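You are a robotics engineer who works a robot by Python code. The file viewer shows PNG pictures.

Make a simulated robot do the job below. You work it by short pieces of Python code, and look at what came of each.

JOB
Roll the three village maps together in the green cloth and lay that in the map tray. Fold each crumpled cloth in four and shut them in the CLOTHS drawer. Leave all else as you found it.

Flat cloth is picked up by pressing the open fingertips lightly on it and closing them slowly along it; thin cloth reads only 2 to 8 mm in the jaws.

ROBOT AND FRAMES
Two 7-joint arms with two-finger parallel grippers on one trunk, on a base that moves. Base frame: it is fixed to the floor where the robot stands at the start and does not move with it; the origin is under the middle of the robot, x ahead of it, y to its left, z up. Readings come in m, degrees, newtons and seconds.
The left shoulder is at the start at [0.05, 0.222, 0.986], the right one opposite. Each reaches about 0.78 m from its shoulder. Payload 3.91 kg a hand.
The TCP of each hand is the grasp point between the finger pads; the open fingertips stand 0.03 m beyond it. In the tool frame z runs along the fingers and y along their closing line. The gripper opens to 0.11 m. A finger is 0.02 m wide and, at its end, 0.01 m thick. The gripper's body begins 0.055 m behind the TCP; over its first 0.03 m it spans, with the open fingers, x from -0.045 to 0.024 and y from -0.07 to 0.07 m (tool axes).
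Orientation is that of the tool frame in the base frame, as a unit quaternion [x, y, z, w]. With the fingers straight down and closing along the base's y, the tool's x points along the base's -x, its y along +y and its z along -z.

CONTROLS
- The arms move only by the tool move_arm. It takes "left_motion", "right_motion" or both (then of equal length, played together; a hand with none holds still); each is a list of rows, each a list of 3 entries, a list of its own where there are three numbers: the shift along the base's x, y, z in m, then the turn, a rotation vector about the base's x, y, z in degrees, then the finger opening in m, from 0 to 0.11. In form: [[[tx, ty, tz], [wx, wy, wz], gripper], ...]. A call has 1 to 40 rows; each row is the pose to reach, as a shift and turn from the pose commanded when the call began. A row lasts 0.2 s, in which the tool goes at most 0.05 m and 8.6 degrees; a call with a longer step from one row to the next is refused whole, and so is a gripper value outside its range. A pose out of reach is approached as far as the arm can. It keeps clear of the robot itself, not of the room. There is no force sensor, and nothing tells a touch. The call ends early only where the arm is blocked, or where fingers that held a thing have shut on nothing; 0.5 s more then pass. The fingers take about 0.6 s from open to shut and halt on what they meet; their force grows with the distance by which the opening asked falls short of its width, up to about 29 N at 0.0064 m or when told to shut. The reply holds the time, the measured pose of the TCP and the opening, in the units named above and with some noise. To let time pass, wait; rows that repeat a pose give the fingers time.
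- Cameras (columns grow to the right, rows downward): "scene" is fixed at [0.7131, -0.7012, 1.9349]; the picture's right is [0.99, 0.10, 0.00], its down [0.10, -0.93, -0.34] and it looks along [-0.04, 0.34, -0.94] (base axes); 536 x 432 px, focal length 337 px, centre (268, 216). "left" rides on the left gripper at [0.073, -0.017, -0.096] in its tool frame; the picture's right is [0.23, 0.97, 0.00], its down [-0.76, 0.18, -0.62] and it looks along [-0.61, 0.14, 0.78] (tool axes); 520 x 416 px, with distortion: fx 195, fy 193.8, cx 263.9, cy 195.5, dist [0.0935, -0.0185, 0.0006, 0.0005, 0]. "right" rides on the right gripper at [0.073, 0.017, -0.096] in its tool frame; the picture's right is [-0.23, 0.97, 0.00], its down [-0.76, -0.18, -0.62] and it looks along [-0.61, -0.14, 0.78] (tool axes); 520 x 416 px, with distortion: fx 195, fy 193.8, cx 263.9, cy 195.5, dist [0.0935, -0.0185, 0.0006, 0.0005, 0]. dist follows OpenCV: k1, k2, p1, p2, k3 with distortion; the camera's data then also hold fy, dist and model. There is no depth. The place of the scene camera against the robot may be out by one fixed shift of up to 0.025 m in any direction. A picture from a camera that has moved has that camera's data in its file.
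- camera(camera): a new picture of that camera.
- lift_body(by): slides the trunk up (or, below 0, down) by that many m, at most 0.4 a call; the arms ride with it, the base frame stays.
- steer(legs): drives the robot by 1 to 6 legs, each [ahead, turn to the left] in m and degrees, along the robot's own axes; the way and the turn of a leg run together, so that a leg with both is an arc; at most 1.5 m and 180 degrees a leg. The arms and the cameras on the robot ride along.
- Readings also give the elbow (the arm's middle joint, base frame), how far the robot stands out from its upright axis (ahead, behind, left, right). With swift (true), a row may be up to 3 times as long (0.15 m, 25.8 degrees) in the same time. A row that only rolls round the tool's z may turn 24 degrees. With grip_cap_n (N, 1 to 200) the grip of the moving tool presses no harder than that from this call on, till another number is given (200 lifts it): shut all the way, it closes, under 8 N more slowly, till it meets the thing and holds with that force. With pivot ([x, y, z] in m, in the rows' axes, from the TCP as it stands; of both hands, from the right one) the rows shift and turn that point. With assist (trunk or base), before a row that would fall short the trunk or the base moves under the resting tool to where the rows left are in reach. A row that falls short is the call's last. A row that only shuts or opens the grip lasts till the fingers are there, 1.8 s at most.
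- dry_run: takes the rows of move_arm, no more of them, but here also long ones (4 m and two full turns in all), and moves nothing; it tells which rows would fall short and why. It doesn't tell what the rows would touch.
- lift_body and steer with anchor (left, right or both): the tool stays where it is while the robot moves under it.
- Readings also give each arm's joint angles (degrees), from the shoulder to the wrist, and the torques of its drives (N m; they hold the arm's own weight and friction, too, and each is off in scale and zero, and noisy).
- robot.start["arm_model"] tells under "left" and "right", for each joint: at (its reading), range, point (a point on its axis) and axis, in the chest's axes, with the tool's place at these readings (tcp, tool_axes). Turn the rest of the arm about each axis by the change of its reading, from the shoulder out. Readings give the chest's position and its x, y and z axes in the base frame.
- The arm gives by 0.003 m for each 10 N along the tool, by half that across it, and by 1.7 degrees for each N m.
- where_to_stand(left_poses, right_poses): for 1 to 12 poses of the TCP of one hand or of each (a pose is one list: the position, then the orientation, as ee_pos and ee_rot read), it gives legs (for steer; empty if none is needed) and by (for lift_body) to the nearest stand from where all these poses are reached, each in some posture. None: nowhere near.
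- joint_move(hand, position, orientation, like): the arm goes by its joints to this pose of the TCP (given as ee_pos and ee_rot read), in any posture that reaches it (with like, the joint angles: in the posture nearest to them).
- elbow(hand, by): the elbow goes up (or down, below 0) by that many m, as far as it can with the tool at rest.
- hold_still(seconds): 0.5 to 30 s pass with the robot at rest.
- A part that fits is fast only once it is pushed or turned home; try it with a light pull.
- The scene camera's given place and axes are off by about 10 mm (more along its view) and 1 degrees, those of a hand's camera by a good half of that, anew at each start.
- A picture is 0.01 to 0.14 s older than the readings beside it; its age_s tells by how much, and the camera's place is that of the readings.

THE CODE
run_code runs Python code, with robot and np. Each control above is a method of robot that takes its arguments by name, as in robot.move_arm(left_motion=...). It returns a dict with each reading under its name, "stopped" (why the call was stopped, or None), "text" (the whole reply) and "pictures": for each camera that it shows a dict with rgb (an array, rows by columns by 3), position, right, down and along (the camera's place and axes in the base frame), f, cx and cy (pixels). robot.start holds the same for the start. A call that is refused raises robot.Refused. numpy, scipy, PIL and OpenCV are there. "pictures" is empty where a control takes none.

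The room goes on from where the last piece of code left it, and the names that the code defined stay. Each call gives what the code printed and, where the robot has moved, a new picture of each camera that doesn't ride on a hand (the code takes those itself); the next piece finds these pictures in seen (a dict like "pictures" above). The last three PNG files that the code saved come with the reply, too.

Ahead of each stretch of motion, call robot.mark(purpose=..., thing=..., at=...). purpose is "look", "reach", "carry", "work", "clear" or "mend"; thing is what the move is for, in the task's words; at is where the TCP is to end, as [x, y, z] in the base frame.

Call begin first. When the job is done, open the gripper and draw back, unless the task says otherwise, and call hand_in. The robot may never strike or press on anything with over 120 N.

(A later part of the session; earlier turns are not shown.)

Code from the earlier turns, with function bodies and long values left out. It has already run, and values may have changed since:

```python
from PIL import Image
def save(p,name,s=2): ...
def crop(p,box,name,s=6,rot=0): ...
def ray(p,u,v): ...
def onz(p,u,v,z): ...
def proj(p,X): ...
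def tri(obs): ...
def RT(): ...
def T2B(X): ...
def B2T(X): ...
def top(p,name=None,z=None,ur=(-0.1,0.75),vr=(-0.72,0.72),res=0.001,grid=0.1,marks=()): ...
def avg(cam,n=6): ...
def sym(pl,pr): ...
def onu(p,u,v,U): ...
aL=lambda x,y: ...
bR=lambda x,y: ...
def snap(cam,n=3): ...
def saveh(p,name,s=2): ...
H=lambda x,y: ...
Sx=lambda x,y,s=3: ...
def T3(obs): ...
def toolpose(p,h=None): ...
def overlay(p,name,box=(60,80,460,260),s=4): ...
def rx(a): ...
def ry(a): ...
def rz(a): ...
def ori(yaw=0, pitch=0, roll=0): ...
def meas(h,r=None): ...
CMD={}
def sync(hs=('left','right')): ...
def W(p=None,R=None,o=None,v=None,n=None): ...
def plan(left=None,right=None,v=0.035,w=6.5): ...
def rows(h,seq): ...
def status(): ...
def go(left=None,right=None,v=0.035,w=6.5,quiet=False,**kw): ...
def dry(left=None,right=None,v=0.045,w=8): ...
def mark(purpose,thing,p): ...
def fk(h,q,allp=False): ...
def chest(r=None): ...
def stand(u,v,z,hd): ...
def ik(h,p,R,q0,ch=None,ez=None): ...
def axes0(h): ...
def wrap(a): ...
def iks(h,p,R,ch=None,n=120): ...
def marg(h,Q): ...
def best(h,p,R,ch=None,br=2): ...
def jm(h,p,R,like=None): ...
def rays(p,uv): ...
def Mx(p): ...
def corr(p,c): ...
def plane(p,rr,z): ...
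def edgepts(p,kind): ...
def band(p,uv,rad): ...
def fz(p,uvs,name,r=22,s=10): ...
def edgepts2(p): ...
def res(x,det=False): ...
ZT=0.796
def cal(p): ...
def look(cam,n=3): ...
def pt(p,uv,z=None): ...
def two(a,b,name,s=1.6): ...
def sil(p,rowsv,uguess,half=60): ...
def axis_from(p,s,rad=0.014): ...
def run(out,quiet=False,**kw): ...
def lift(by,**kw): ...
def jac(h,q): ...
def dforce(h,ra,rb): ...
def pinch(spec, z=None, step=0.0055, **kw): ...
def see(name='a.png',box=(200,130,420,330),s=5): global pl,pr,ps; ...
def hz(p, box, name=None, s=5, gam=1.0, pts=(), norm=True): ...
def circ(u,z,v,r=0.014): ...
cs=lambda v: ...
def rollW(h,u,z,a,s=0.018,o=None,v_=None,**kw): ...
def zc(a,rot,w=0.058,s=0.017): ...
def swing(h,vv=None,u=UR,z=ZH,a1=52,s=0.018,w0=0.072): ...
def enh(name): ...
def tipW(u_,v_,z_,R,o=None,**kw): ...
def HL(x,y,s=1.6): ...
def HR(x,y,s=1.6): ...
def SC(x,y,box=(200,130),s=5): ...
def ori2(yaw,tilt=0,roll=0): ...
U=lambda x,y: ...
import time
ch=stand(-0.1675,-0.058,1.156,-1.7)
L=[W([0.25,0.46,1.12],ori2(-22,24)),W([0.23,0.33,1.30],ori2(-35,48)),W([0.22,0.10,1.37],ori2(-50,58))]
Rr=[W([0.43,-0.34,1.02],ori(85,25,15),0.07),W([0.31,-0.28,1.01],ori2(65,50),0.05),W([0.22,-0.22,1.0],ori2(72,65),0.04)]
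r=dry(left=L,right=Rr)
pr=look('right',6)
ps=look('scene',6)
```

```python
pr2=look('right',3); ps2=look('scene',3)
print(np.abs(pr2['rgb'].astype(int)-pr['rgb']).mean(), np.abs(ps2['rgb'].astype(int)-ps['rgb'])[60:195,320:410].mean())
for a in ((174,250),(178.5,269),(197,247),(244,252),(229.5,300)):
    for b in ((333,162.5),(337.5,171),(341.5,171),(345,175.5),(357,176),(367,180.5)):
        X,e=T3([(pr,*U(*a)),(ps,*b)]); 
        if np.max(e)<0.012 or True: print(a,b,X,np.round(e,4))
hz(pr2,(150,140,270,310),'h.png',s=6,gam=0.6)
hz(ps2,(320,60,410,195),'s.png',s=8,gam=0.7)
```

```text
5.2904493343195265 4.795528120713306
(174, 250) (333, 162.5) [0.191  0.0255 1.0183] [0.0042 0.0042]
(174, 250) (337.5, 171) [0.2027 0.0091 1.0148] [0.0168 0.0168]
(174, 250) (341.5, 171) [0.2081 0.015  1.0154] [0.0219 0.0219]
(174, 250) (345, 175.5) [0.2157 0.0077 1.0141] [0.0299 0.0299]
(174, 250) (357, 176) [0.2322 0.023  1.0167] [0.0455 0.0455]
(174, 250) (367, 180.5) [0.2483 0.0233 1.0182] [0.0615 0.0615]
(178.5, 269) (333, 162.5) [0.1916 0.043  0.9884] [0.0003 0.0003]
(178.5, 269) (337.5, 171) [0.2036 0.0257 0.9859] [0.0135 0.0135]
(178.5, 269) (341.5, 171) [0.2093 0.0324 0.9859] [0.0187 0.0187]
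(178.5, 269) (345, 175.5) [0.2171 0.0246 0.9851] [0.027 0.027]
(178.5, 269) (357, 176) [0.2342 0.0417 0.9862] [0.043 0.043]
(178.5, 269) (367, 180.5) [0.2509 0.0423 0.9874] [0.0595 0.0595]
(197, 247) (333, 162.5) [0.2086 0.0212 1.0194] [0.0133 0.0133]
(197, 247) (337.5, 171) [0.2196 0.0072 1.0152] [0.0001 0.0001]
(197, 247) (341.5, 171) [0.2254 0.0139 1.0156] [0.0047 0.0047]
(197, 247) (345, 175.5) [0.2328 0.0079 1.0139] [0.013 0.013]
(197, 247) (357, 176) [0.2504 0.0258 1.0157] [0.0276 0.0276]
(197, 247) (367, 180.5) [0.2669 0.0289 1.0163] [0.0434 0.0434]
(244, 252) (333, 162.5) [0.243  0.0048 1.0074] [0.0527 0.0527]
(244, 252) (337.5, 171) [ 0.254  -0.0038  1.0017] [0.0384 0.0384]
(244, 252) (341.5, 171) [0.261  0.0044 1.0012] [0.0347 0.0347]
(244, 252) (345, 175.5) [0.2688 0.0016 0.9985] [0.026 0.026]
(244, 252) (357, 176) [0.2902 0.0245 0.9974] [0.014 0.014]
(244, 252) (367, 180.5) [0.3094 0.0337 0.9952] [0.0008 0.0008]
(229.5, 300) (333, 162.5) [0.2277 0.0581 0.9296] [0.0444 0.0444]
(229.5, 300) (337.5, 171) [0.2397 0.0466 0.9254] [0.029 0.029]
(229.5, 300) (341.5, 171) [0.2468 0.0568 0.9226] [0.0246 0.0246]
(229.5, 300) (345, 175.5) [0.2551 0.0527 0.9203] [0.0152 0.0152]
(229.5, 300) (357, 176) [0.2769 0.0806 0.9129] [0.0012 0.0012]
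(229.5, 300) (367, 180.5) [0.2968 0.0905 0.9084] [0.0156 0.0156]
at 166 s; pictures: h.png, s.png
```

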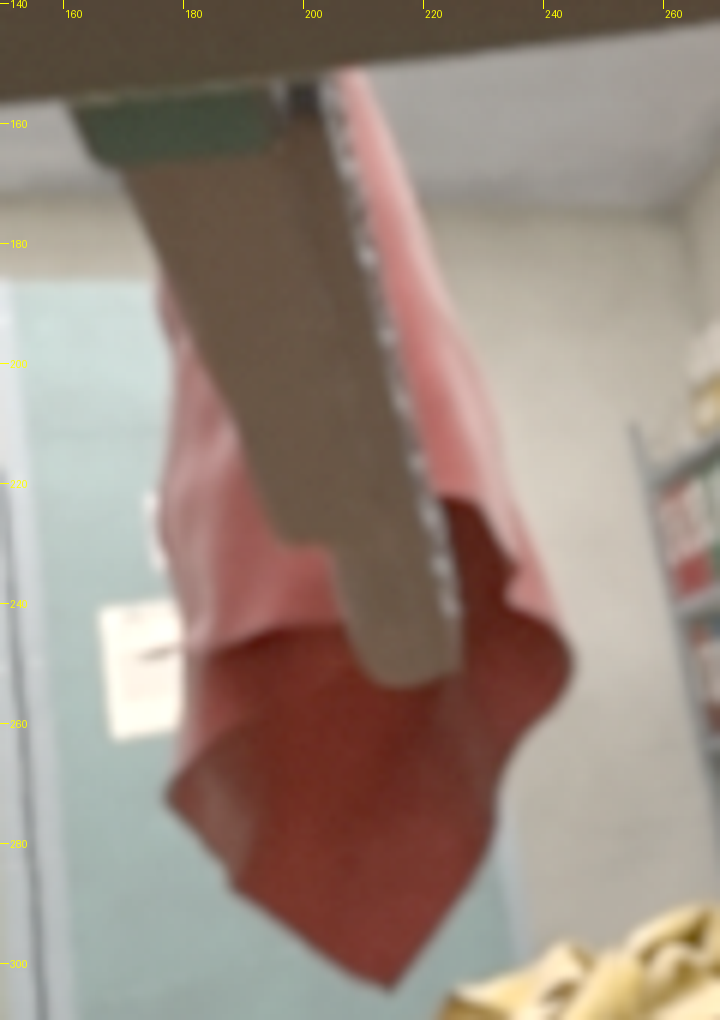

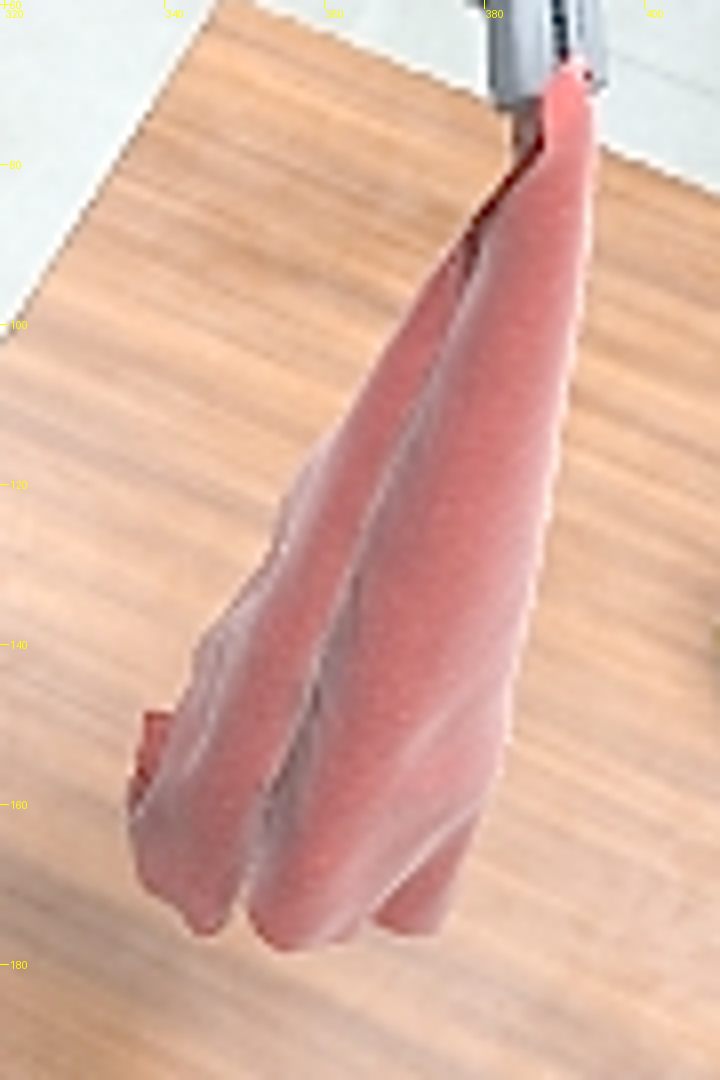

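```python
ims=[];ims2=[]
for i in range(5):
    a=look('right',1); b=look('scene',1); ims.append(hz(a,(160,160,260,310),s=3,gam=0.6)); ims2.append(hz(b,(325,90,400,190),s=4,gam=0.7)); time.sleep(0.6)
Image.fromarray(np.hstack(ims)).save('h.png'); Image.fromarray(np.hstack(ims2)).save('s.png')
```

```text
at 166 s; pictures: h.png, s.png
```

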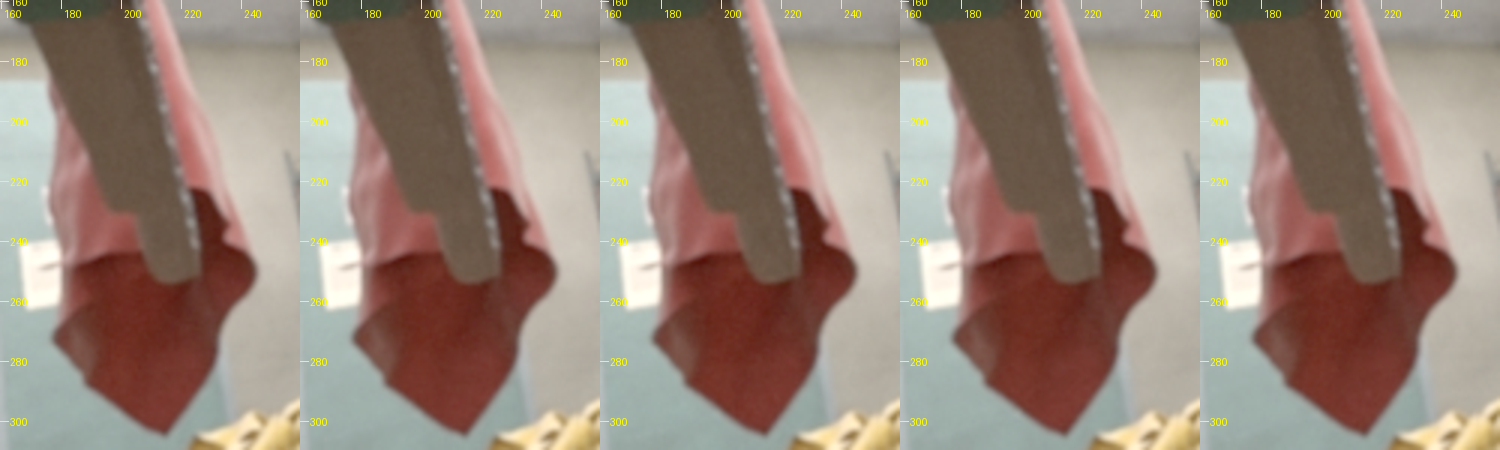

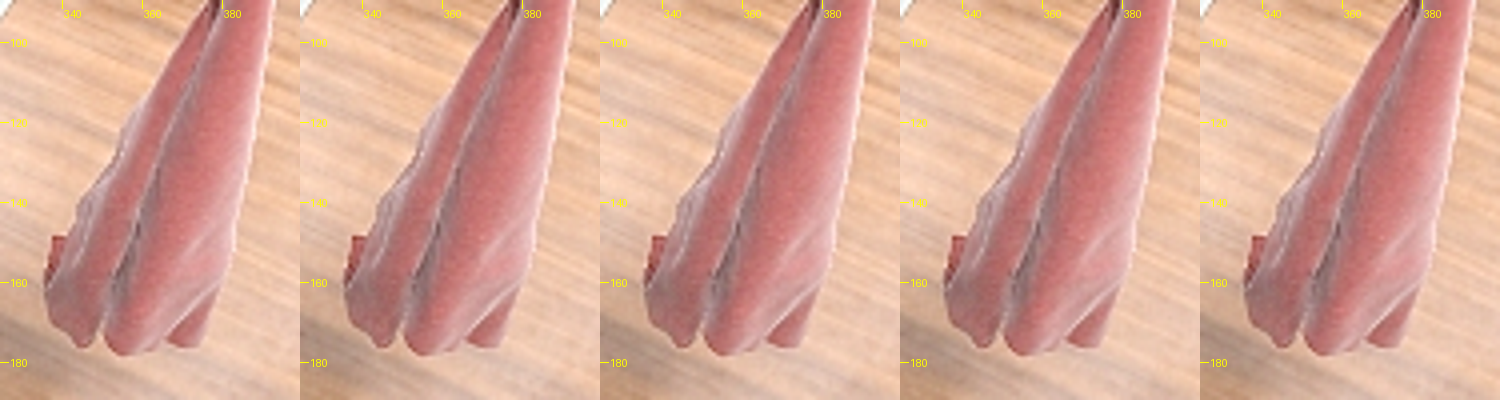

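```python
mark('work','red cloth',[0.21,0.37,0.91])
L=[W([0.21,0.0,1.30],ori2(-52,52)),W([0.21,0.03,1.235],ori2(-52,48)),W([0.21,0.12,1.15],ori2(-50,42)),W([0.21,0.25,1.02],ori2(-48,30)),W([0.21,0.37,0.91],ori2(-45,20))]
Rr=[W([0.22,-0.23,1.0],ori2(75,50),0.04),W([0.22,-0.22,1.0],ori2(77,42)),W([0.22,-0.19,1.0],ori2(80,30)),W([0.22,-0.13,0.99],ori2(85,15)),W([0.22,-0.06,0.97],ori2(90,8),0.05)]
r=dry(left=L,right=Rr)
if 'every row' in r['text']:
    go(left=L,right=Rr,v=0.033,w=6)
    see(box=(250,80,470,280),s=4)
    top(pr,'t.png',z=ZT+0.01,ur=(0.02,0.42),vr=(-0.15,0.40),res=0.0005,grid=0.05)
```

```text
18 rows; every row is in reach
left [0.209  0.3705 0.9104] err mm [-1.   0.5  0.4] deg 0.3 open 0.0024 q [115.1, 97.7, -125.1, 107.2, 95.6, -64.5, -35.9] el [-0.12  0.46  1.13]
right [ 0.2202 -0.0593  0.9711] err mm [0.2 0.7 1.1] deg 0.4 open 0.0499 q [101.4, 17.8, -101.9, 102.7, 100.4, -72.0, -9.4] el [ 0.16 -0.36  1.21]
t 171.0 stopped None chest [-0.1676 -0.0583  1.1547]
at 171 s; pictures: scene, a.png, s.png, t.png
```

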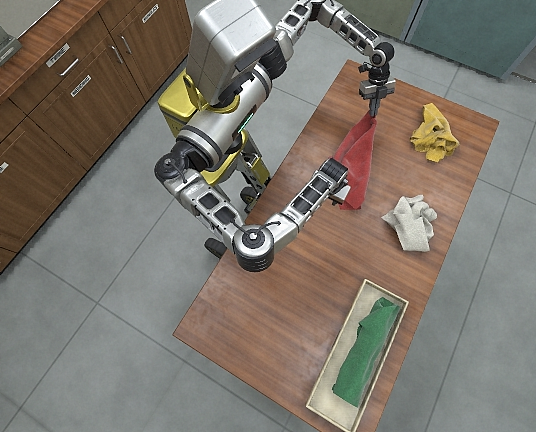

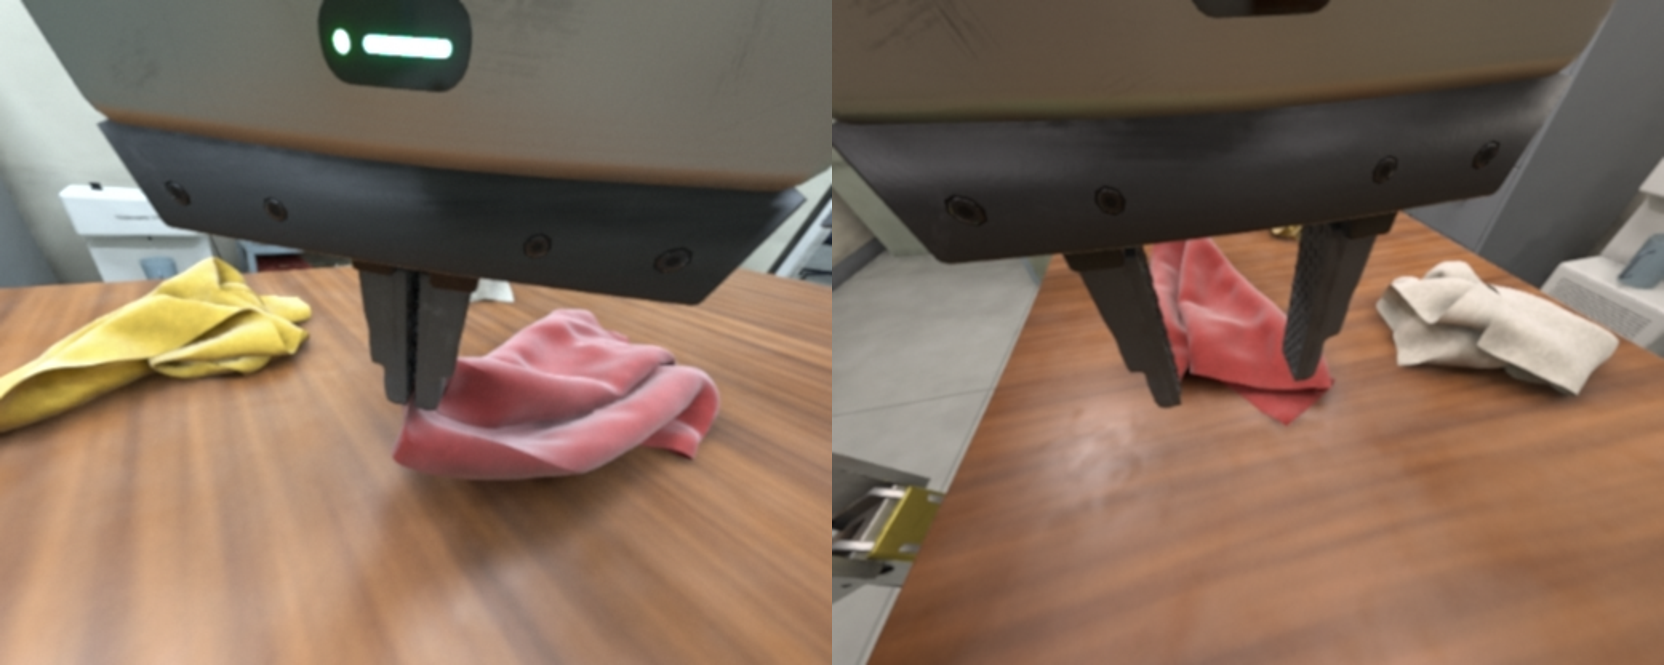

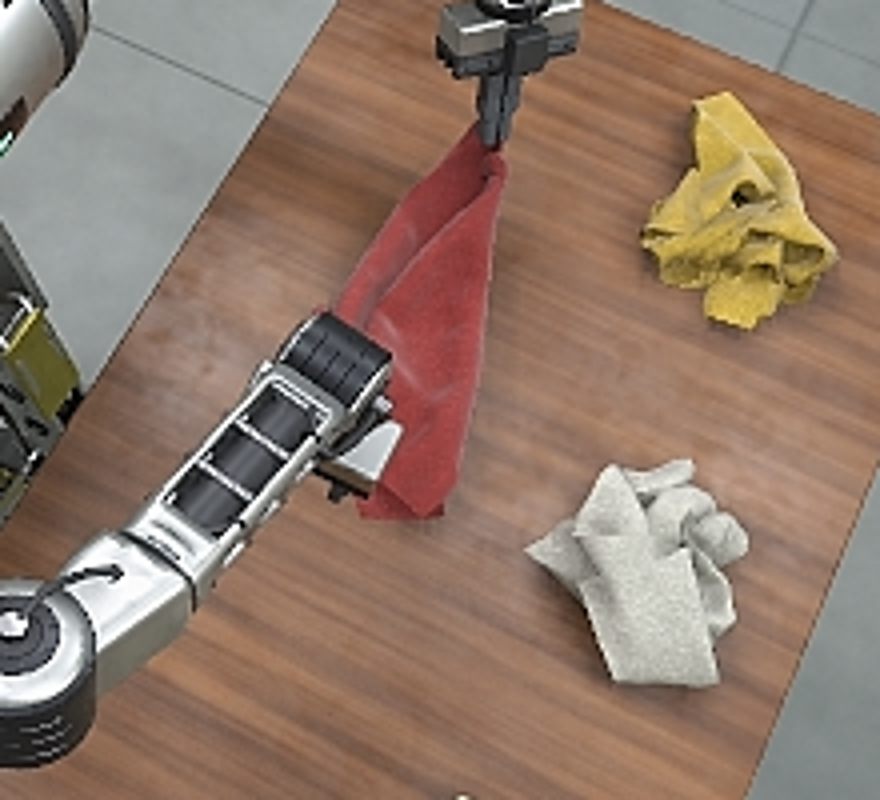

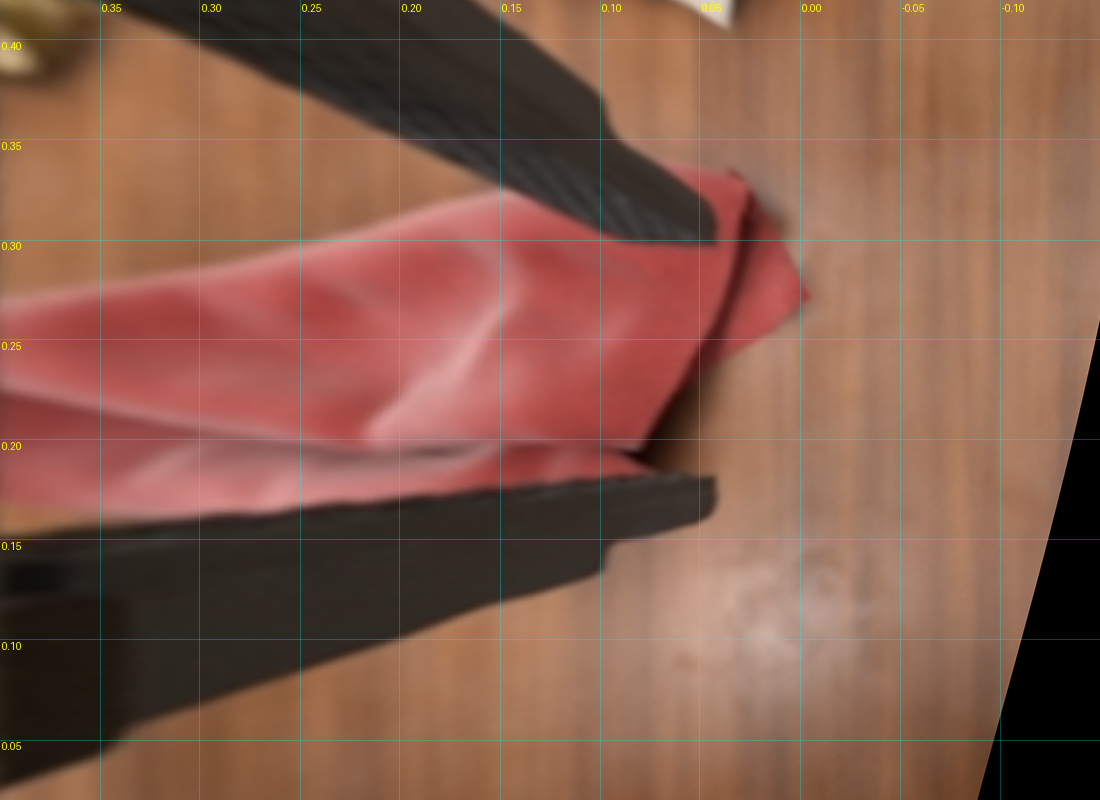

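```python
pr=look('right',8); pl=look('left',8)
hz(pr,(185,140,325,280),'h.png',s=7,gam=0.8)
hz(pl,(290,180,460,310),'h2.png',s=6,gam=0.9)
```

```text
at 171 s; pictures: h.png, h2.png
```

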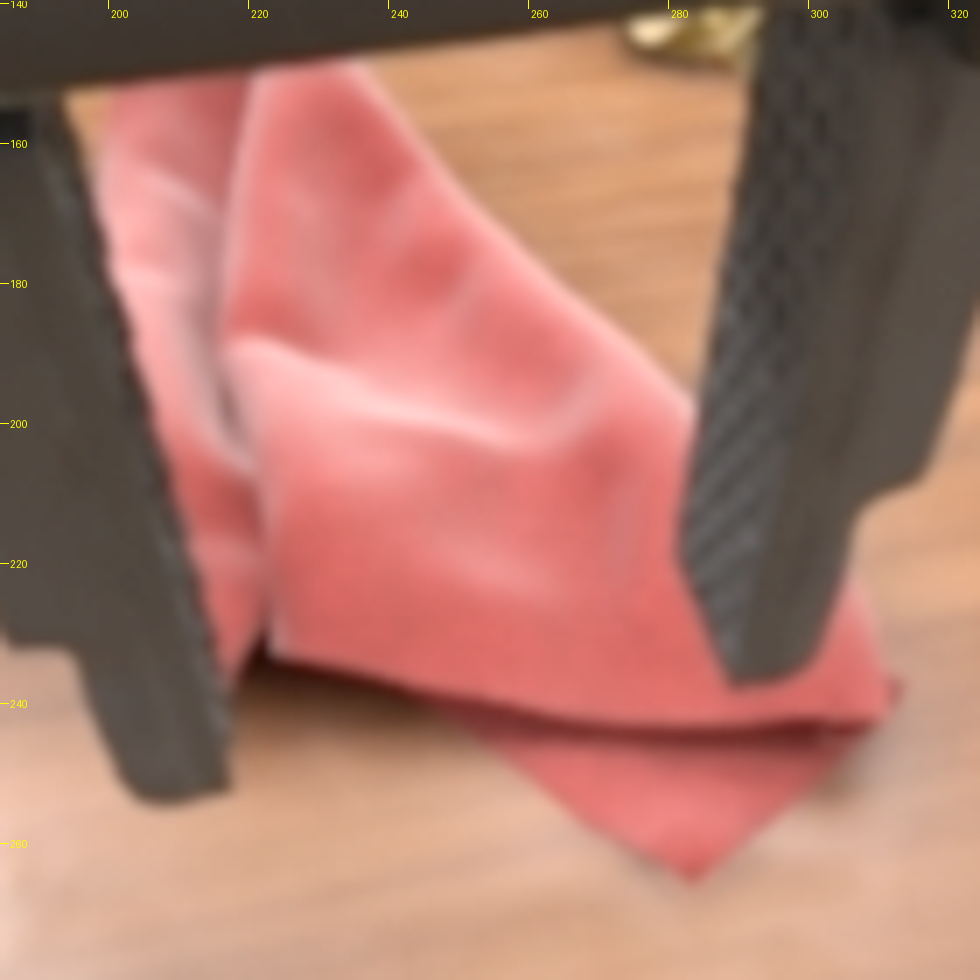

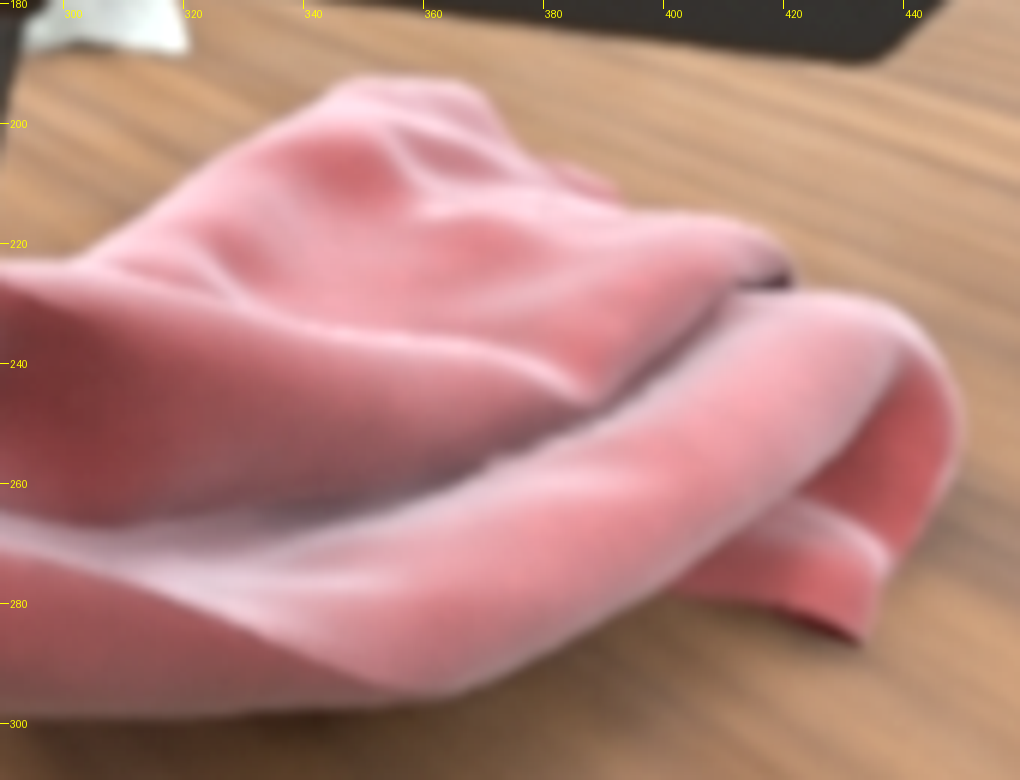

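```python
A=CMD['left'][0]+0.03*CMD['left'][1][:,2]
d=pt(pl,U(433,286),ZT+0.004); print('D?',d,np.linalg.norm(d-A))
b,e=T3([(pr,*U(223,233)),(pl,*U(421.5,226))]); print('B?',b,e,np.linalg.norm(b-A))
c=pt(pr,U(283.5,265),ZT+0.003); print('C',c,np.linalg.norm(c-A))
print(pt(pr,U(313,238),ZT+0.003))
top(pl,'t.png',z=ZT+0.005,ur=(0.02,0.42),vr=(-0.05,0.40),res=0.0005,grid=0.05)
ps=look('scene',8); top(ps,'t2.png',z=ZT+0.005,ur=(0.02,0.42),vr=(-0.05,0.45),res=0.0005,grid=0.05)
```

```text
D? [0.1454 0.1623 0.8   ] 0.22809997758803177
B? [0.1991 0.0677 0.8212] [0.0041, 0.0041] 0.301711123190927
C [0.2737 0.0007 0.799 ] 0.37571023273097004
[0.3379 0.0381 0.799 ]
at 171 s; pictures: t.png, t2.png
```

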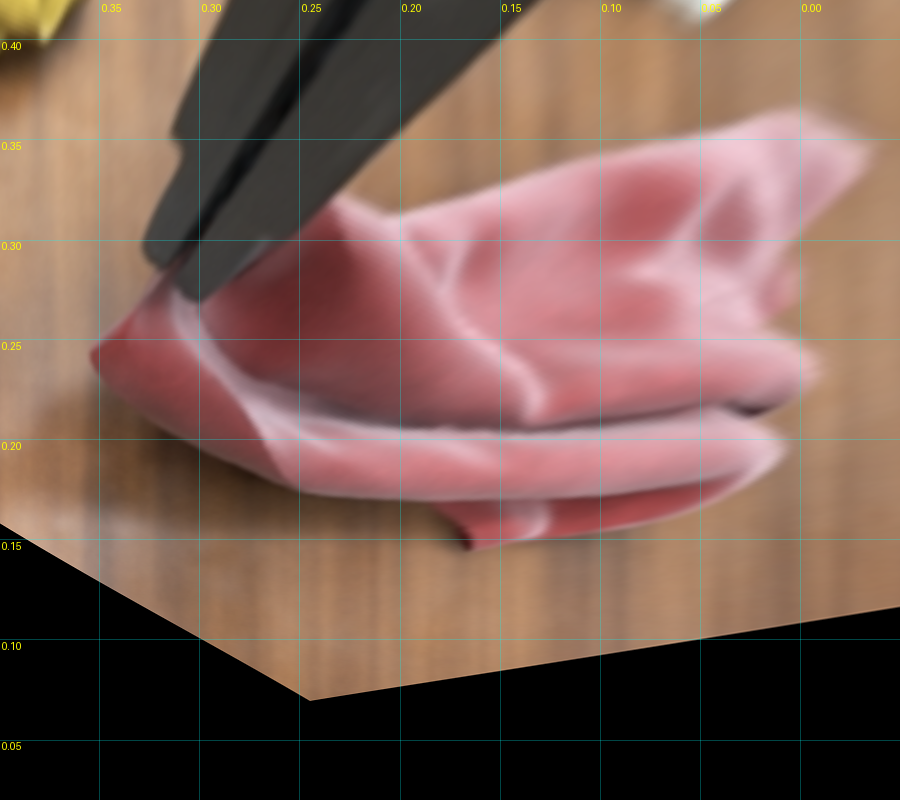

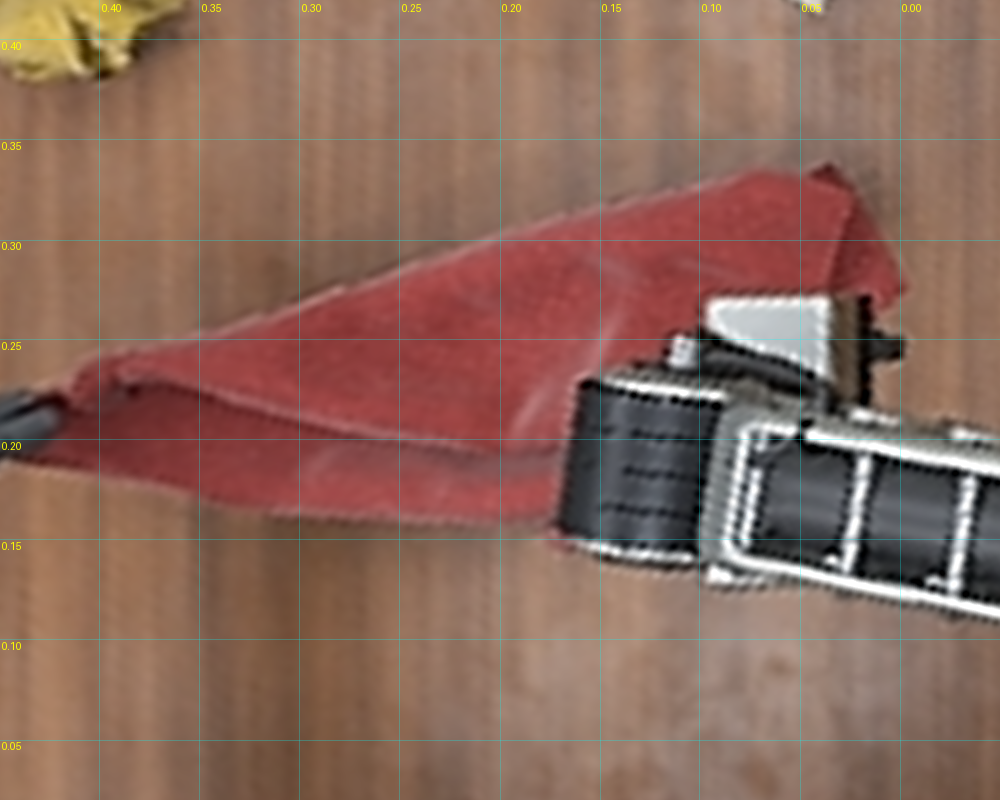

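```python
prA=pr
R=ori(70)
mark('reach','rim of the red cloth',[0.27,0.05,0.832])
go(right=[tipW(0.255,0.0,0.90,ori2(78,4),0.04),tipW(0.268,0.04,0.85,R,0.036)],v=0.035)
pr=look('right',6)
hz(pr,(150,140,390,340),'h.png',s=4,gam=0.8,pts=[np.array([[0.268,0.048,0.803]])+0.018*R[:,1],np.array([[0.268,0.048,0.803]])-0.018*R[:,1]])
top(pr,'t.png',z=ZT+0.015,ur=(0.14,0.38),vr=(-0.04,0.20),res=0.0003,grid=0.02)
```

```text
left [0.2095 0.3702 0.9102] err mm [-0.5  0.2  0.2] deg 0.2 open 0.0024 q [115.0, 97.6, -125.1, 107.3, 95.5, -64.3, -35.8] el [-0.12  0.46  1.14]
right [0.2681 0.04   0.8806] err mm [0.1 0.  0.6] deg 0.4 open 0.0360 q [90.4, -10.4, -108.6, 65.1, 98.8, -73.4, 2.3] el [ 0.17 -0.22  1.15]
t 172.6 stopped None chest [-0.1676 -0.0585  1.1549]
at 173 s; pictures: scene, h.png, t.png
```

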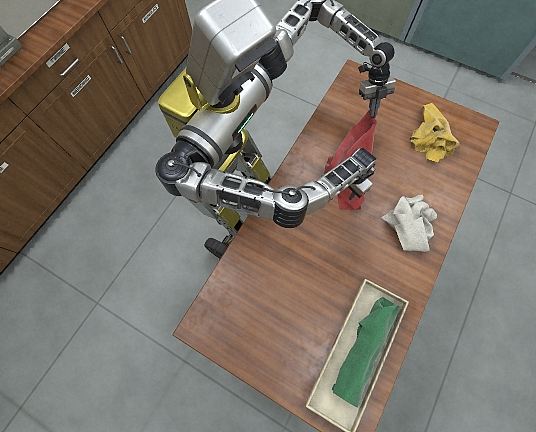

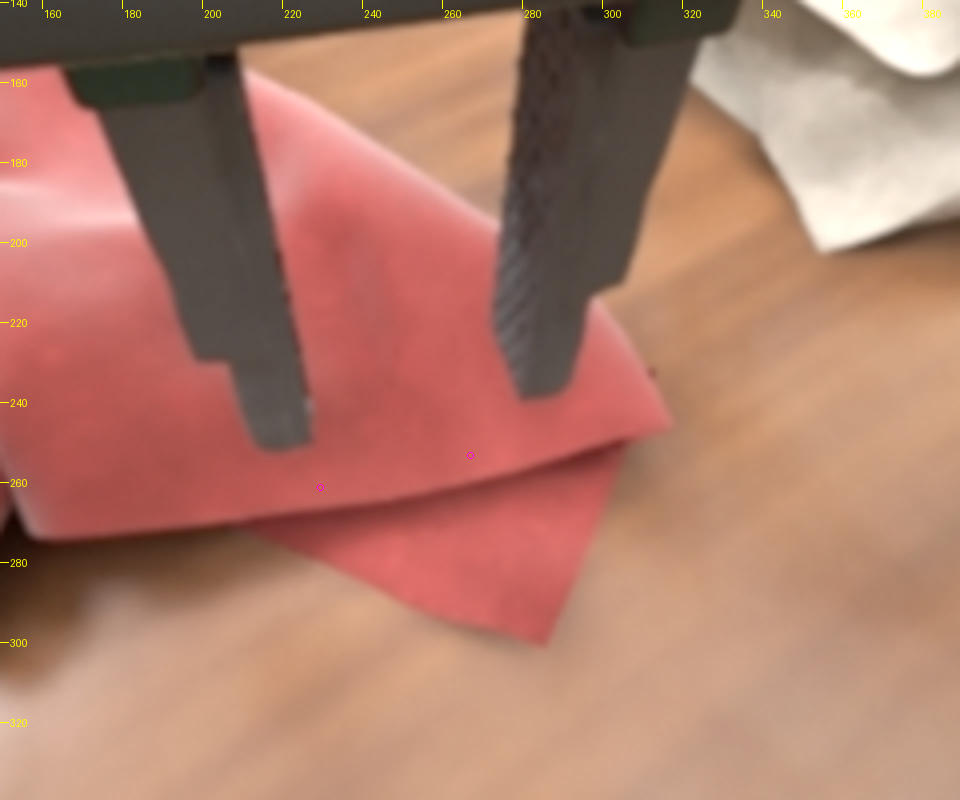

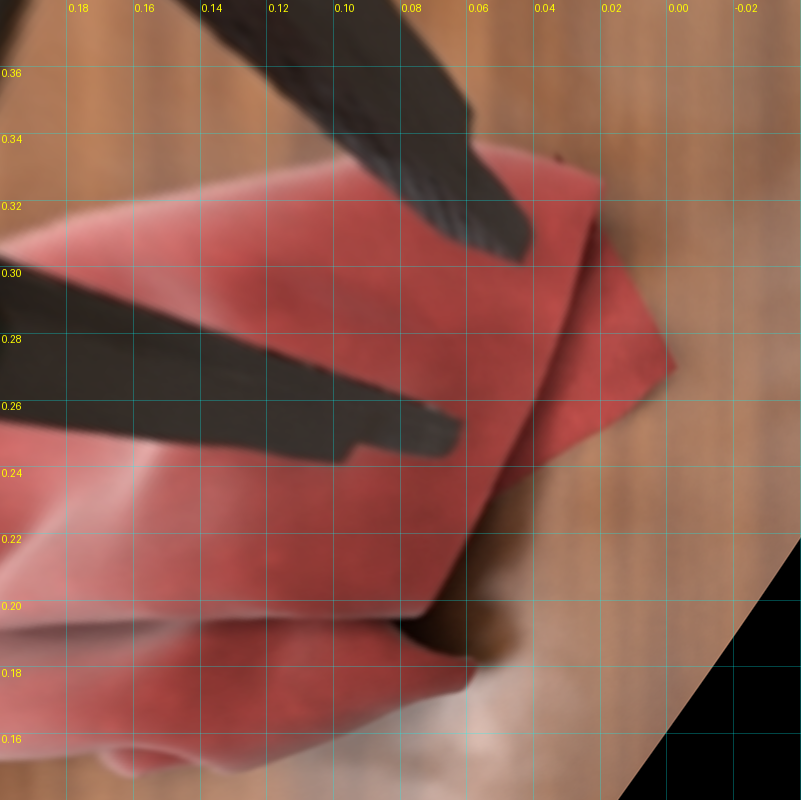

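```python
go(right=[tipW(0.275,0.046,0.822,R,0.036),tipW(0.275,0.046,0.8010,R,0.036,v=0.015)],quiet=True)
mark('work','red cloth',CMD['right'][0])
pinch({'right':0},step=0.005)
p=CMD['right'][0]
go(right=[W(p+[0,0.003,0.05])],v=0.03)
pr=look('right',4)
hz(pr,(130,140,390,380),'h.png',s=4,gam=0.8)
```

```text
left [0.2094 0.3703 0.9101] err mm [-0.6  0.3  0.1] deg 0.3 open 0.0024 q [115.1, 97.7, -125.1, 107.2, 95.6, -64.3, -35.8] el [-0.12  0.46  1.14]
right [0.2746 0.0462 0.8323] err mm [-0.4  0.2  1.3] deg 0.3 open 0.0024 q [83.7, -13.7, -110.7, 57.0, 95.7, -70.6, -1.1] el [ 0.16 -0.2   1.12]
t 180.0 stopped None chest [-0.1675 -0.0584  1.1549]
left [0.2095 0.3702 0.9103] err mm [-0.5  0.2  0.3] deg 0.2 open 0.0024 q [115.0, 97.6, -125.2, 107.2, 95.5, -64.1, -35.8] el [-0.12  0.46  1.14]
right [0.2752 0.049  0.8822] err mm [0.2 0.  1.2] deg 0.3 open 0.0024 q [89.6, -12.6, -108.0, 60.6, 99.0, -74.3, 0.1] el [ 0.16 -0.21  1.15]
t 181.0 stopped None chest [-0.1675 -0.0584  1.1559]
at 181 s; pictures: scene, h.png
```

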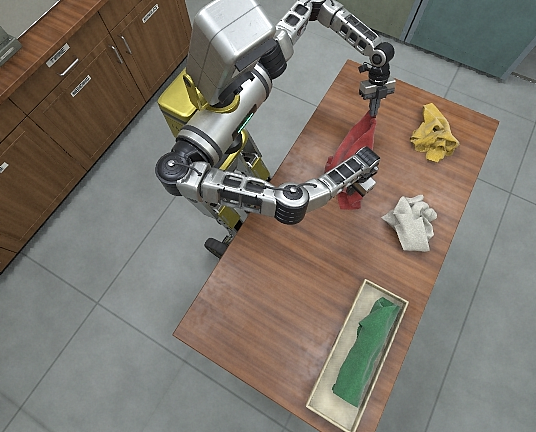

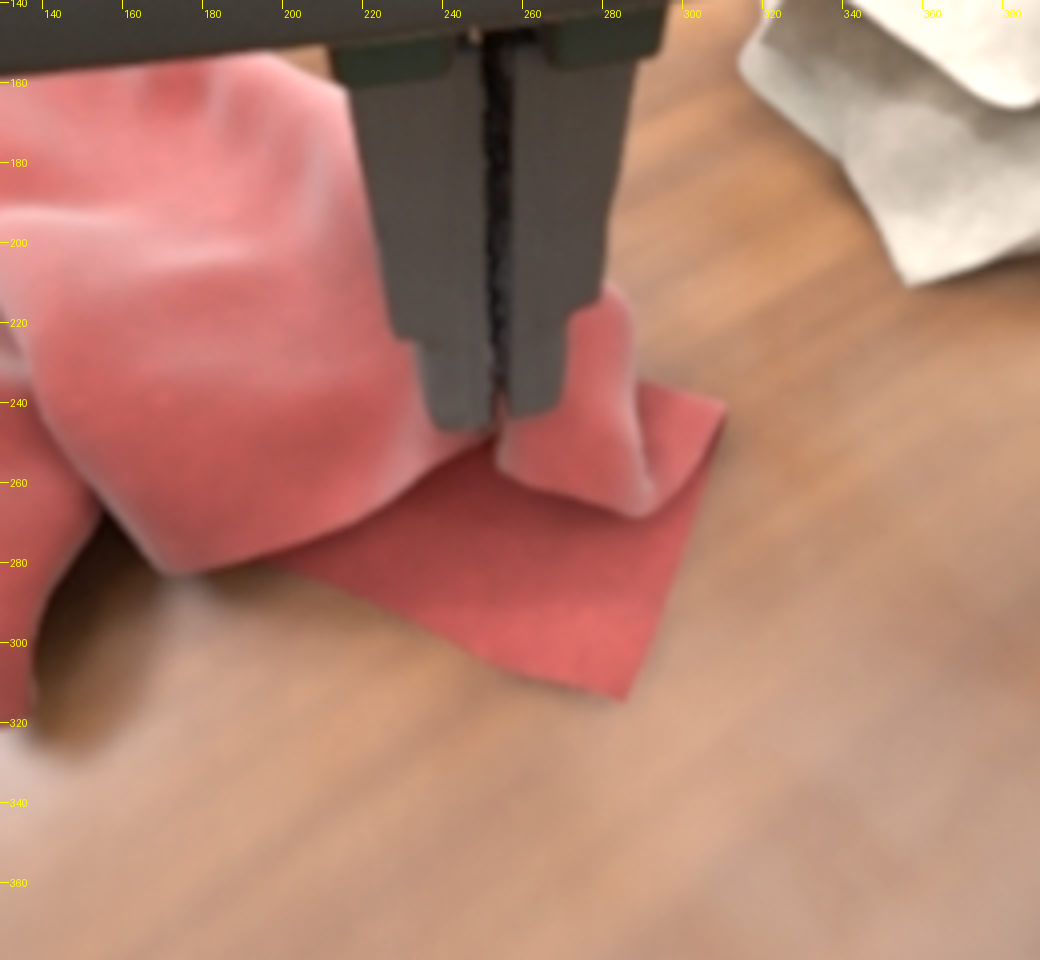

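```python
mark('work','red cloth',[0.16,-0.15,1.15])
L=[W([0.20,0.31,1.04],ori2(-38,24)),W([0.16,0.18,1.16],ori2(-30,32))]
Rr=[W([0.23,-0.015,1.03],ori(68,10,10)),W([0.16,-0.175,1.16],ori(65,22,22))]
print([np.linalg.norm(np.array(a['p'])+0.03*a['R'][:,2]-np.array(b['p'])-0.03*b['R'][:,2]) for a,b in zip(L,Rr)])
r=dry(left=L,right=Rr)
if 'every row' in r['text']:
    go(left=L,right=Rr,v=0.036,w=6)
    see(box=(230,70,450,270),s=4)
```

```text
[np.float64(0.313536781937199), np.float64(0.33582988161863453)]
10 rows; every row is in reach
left [0.1596 0.1801 1.1605] err mm [-0.4  0.1  0.5] deg 0.3 open 0.0024 q [132.2, 82.5, -89.6, 136.1, 109.4, -86.3, 30.2] el [-0.06  0.45  1.2 ]
right [ 0.16   -0.1746  1.161 ] err mm [-0.   0.4  1. ] deg 0.4 open 0.0024 q [120.9, 54.8, -82.3, 131.2, 109.5, -75.8, 10.4] el [ 0.03 -0.52  1.25]
t 183.7 stopped None chest [-0.1674 -0.0581  1.1555]
at 184 s; pictures: scene, a.png, s.png
```

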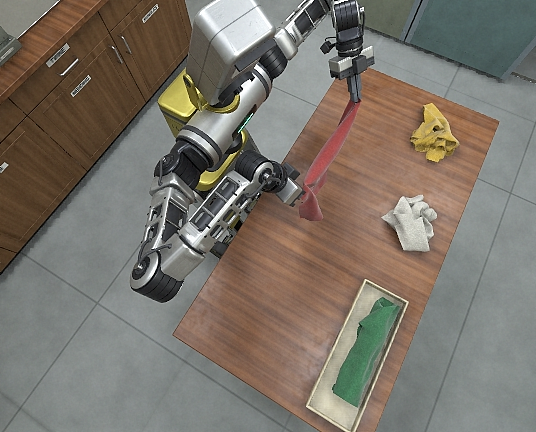

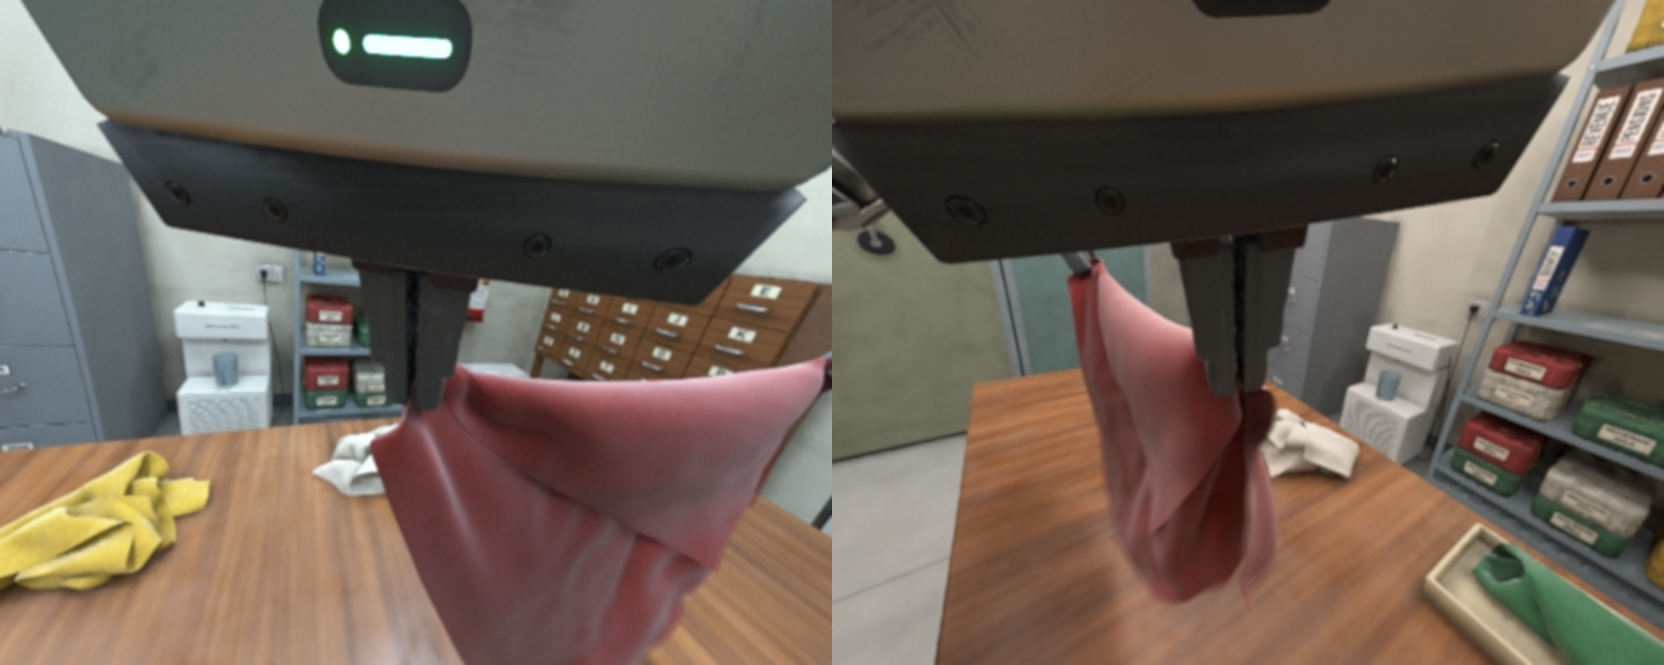

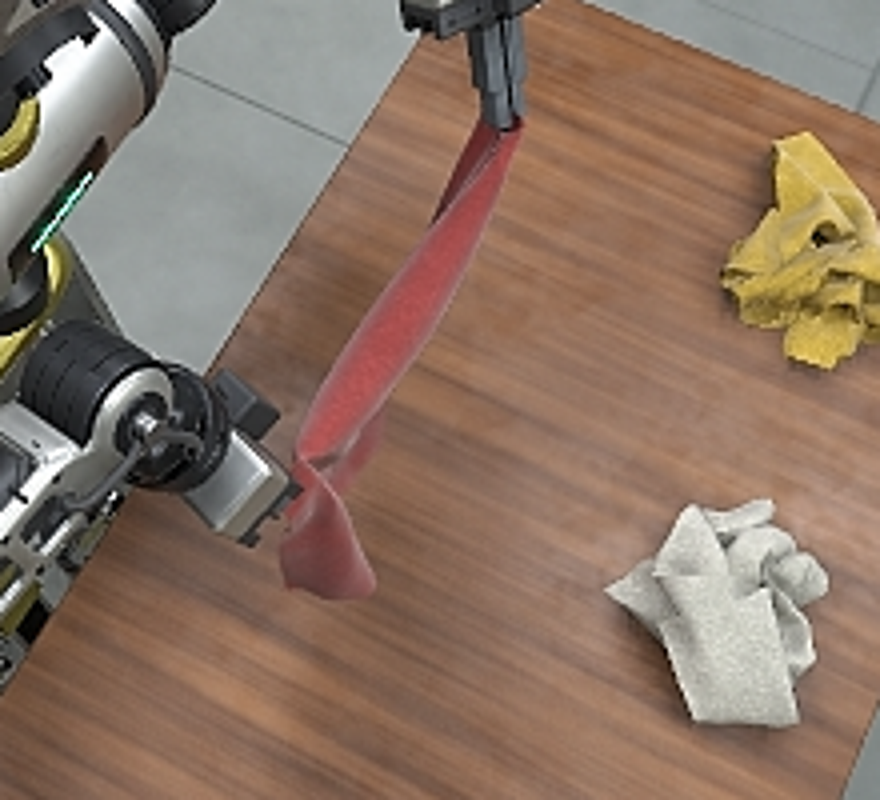

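```python
time.sleep(2)
pr=look('right',4); pl=look('left',4); ps=look('scene',4)
hz(pr,(130,140,310,416),'h.png',s=4,gam=0.7)
hz(pl,(220,200,520,416),'h2.png',s=3,gam=0.7)
hz(ps,(280,90,390,235),'s.png',s=6,gam=0.7)
```

```text
at 187 s; pictures: h.png, h2.png, s.png
```

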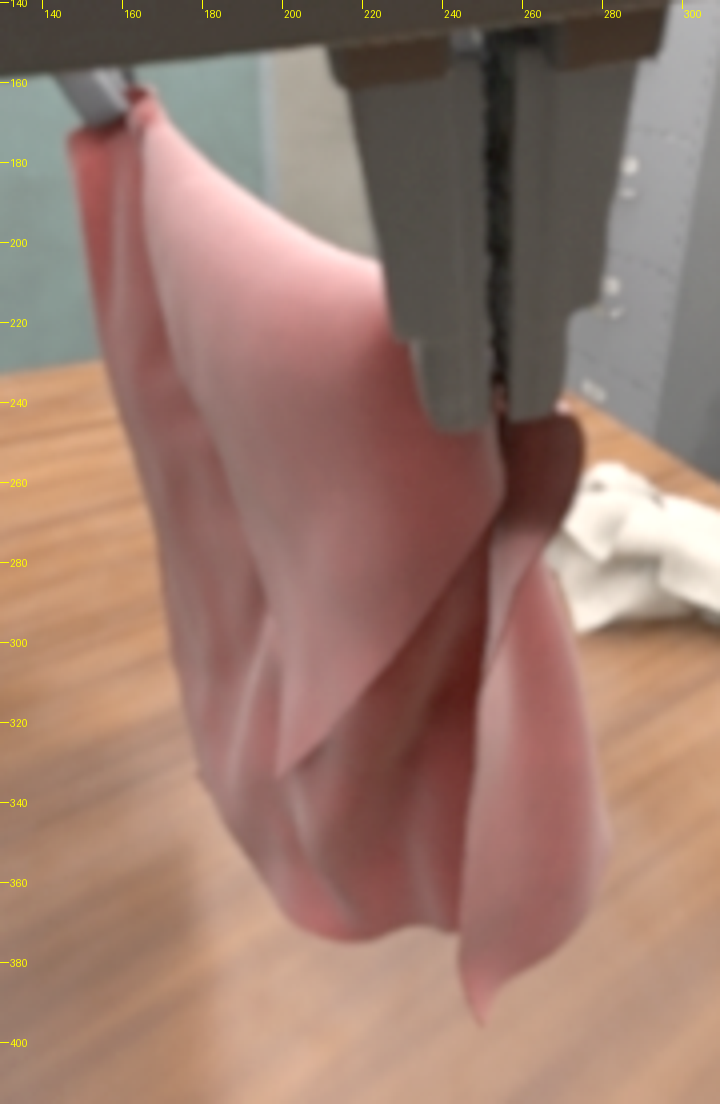

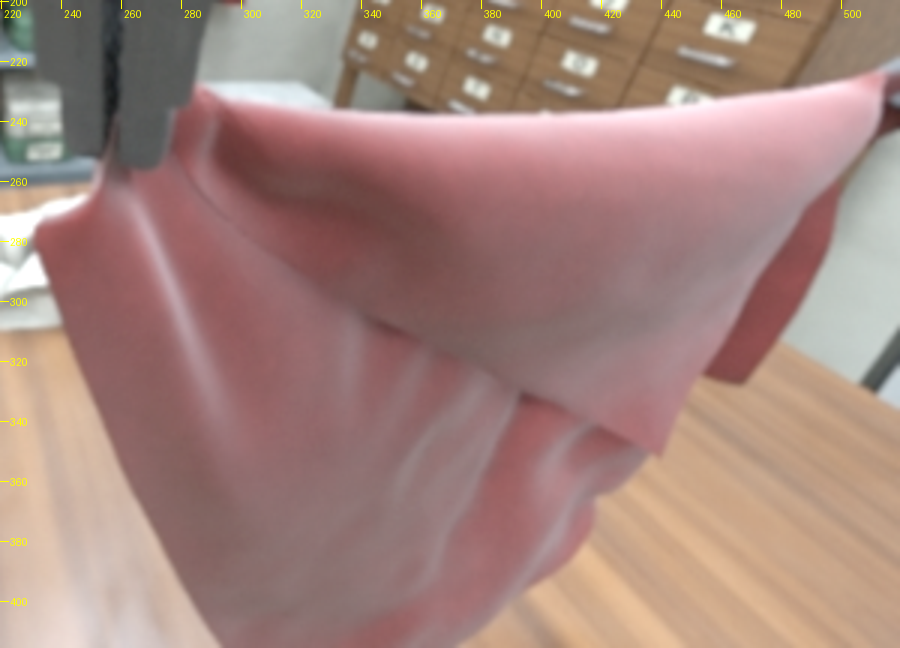

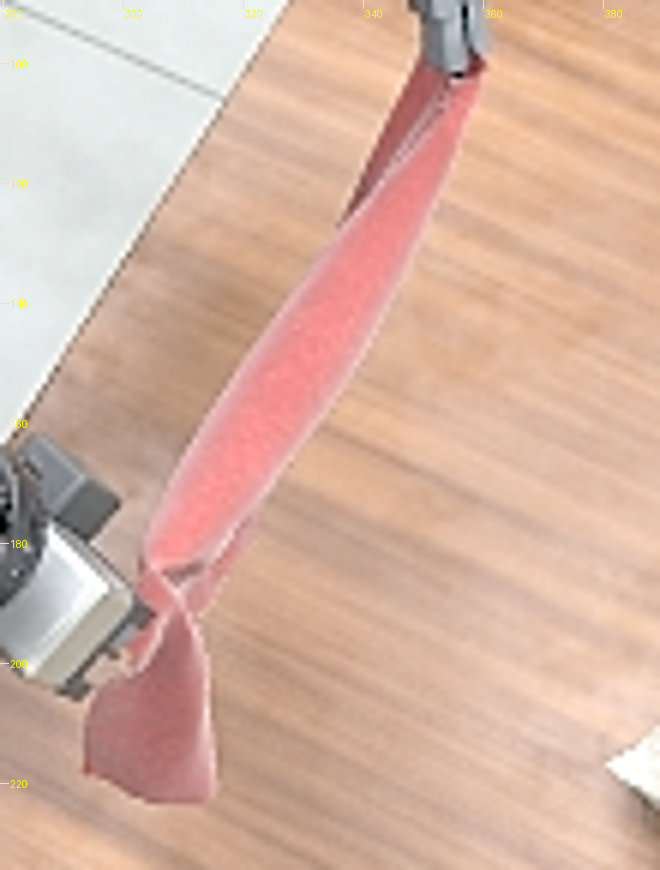

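```python
def onu(p,uv,u0):
    o,d=ray(p,*uv); a=B2T(o); b=B2T(o+d); return a+(b-a)*(u0-a[0])/(b[0]-a[0])
for u0 in (0.16,0.175,0.19): print(onu(pr,U(179,334),u0))
print('B',T3([(pr,*U(199,333)),(pl,*U(440.5,351))]))
mark('work','red cloth',[0.355,-0.17,0.86])
L=[W([0.12,0.18,1.125],ori2(-28,27)),W([0.165,0.18,1.07],ori2(-25,22)),W([0.27,0.178,0.96],ori2(-18,13)),W([0.355,0.175,0.875],ori2(-12,8))]
Rr=[W([0.12,-0.175,1.125],ori(63,20,19)),W([0.165,-0.175,1.07],ori(62,17,15)),W([0.27,-0.17,0.96],ori(60,11,9)),W([0.355,-0.168,0.865],ori(60,8,4))]
print([np.linalg.norm(np.array(a['p'])+0.03*a['R'][:,2]-np.array(b['p'])-0.03*b['R'][:,2]) for a,b in zip(L,Rr)])
r=dry(left=L,right=Rr)
if 'every row' in r['text']:
    go(left=L,right=Rr,v=0.03,w=6)
    see(box=(230,90,450,290),s=4)
```

```text
[0.16   0.031  0.8431]
[0.175  0.0978 0.7637]
[0.19   0.1647 0.6844]
B (array([ 0.1548, -0.0938,  0.9779]), [0.0006, 0.0006])
[np.float64(0.33884686391627095), np.float64(0.3424902606190464), np.float64(0.3412224421214462), np.float64(0.3401841344879652)]
10 rows; left hand would fall short: row 2 (row 2: joint 4 at its end (1 is at the shoulder); short by 0.011 m and 1.0 degrees; another posture of the arm reaches the last pose; with assist the robot looks for a place from which the rows are in reach)
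at 187 s; pictures: scene
```

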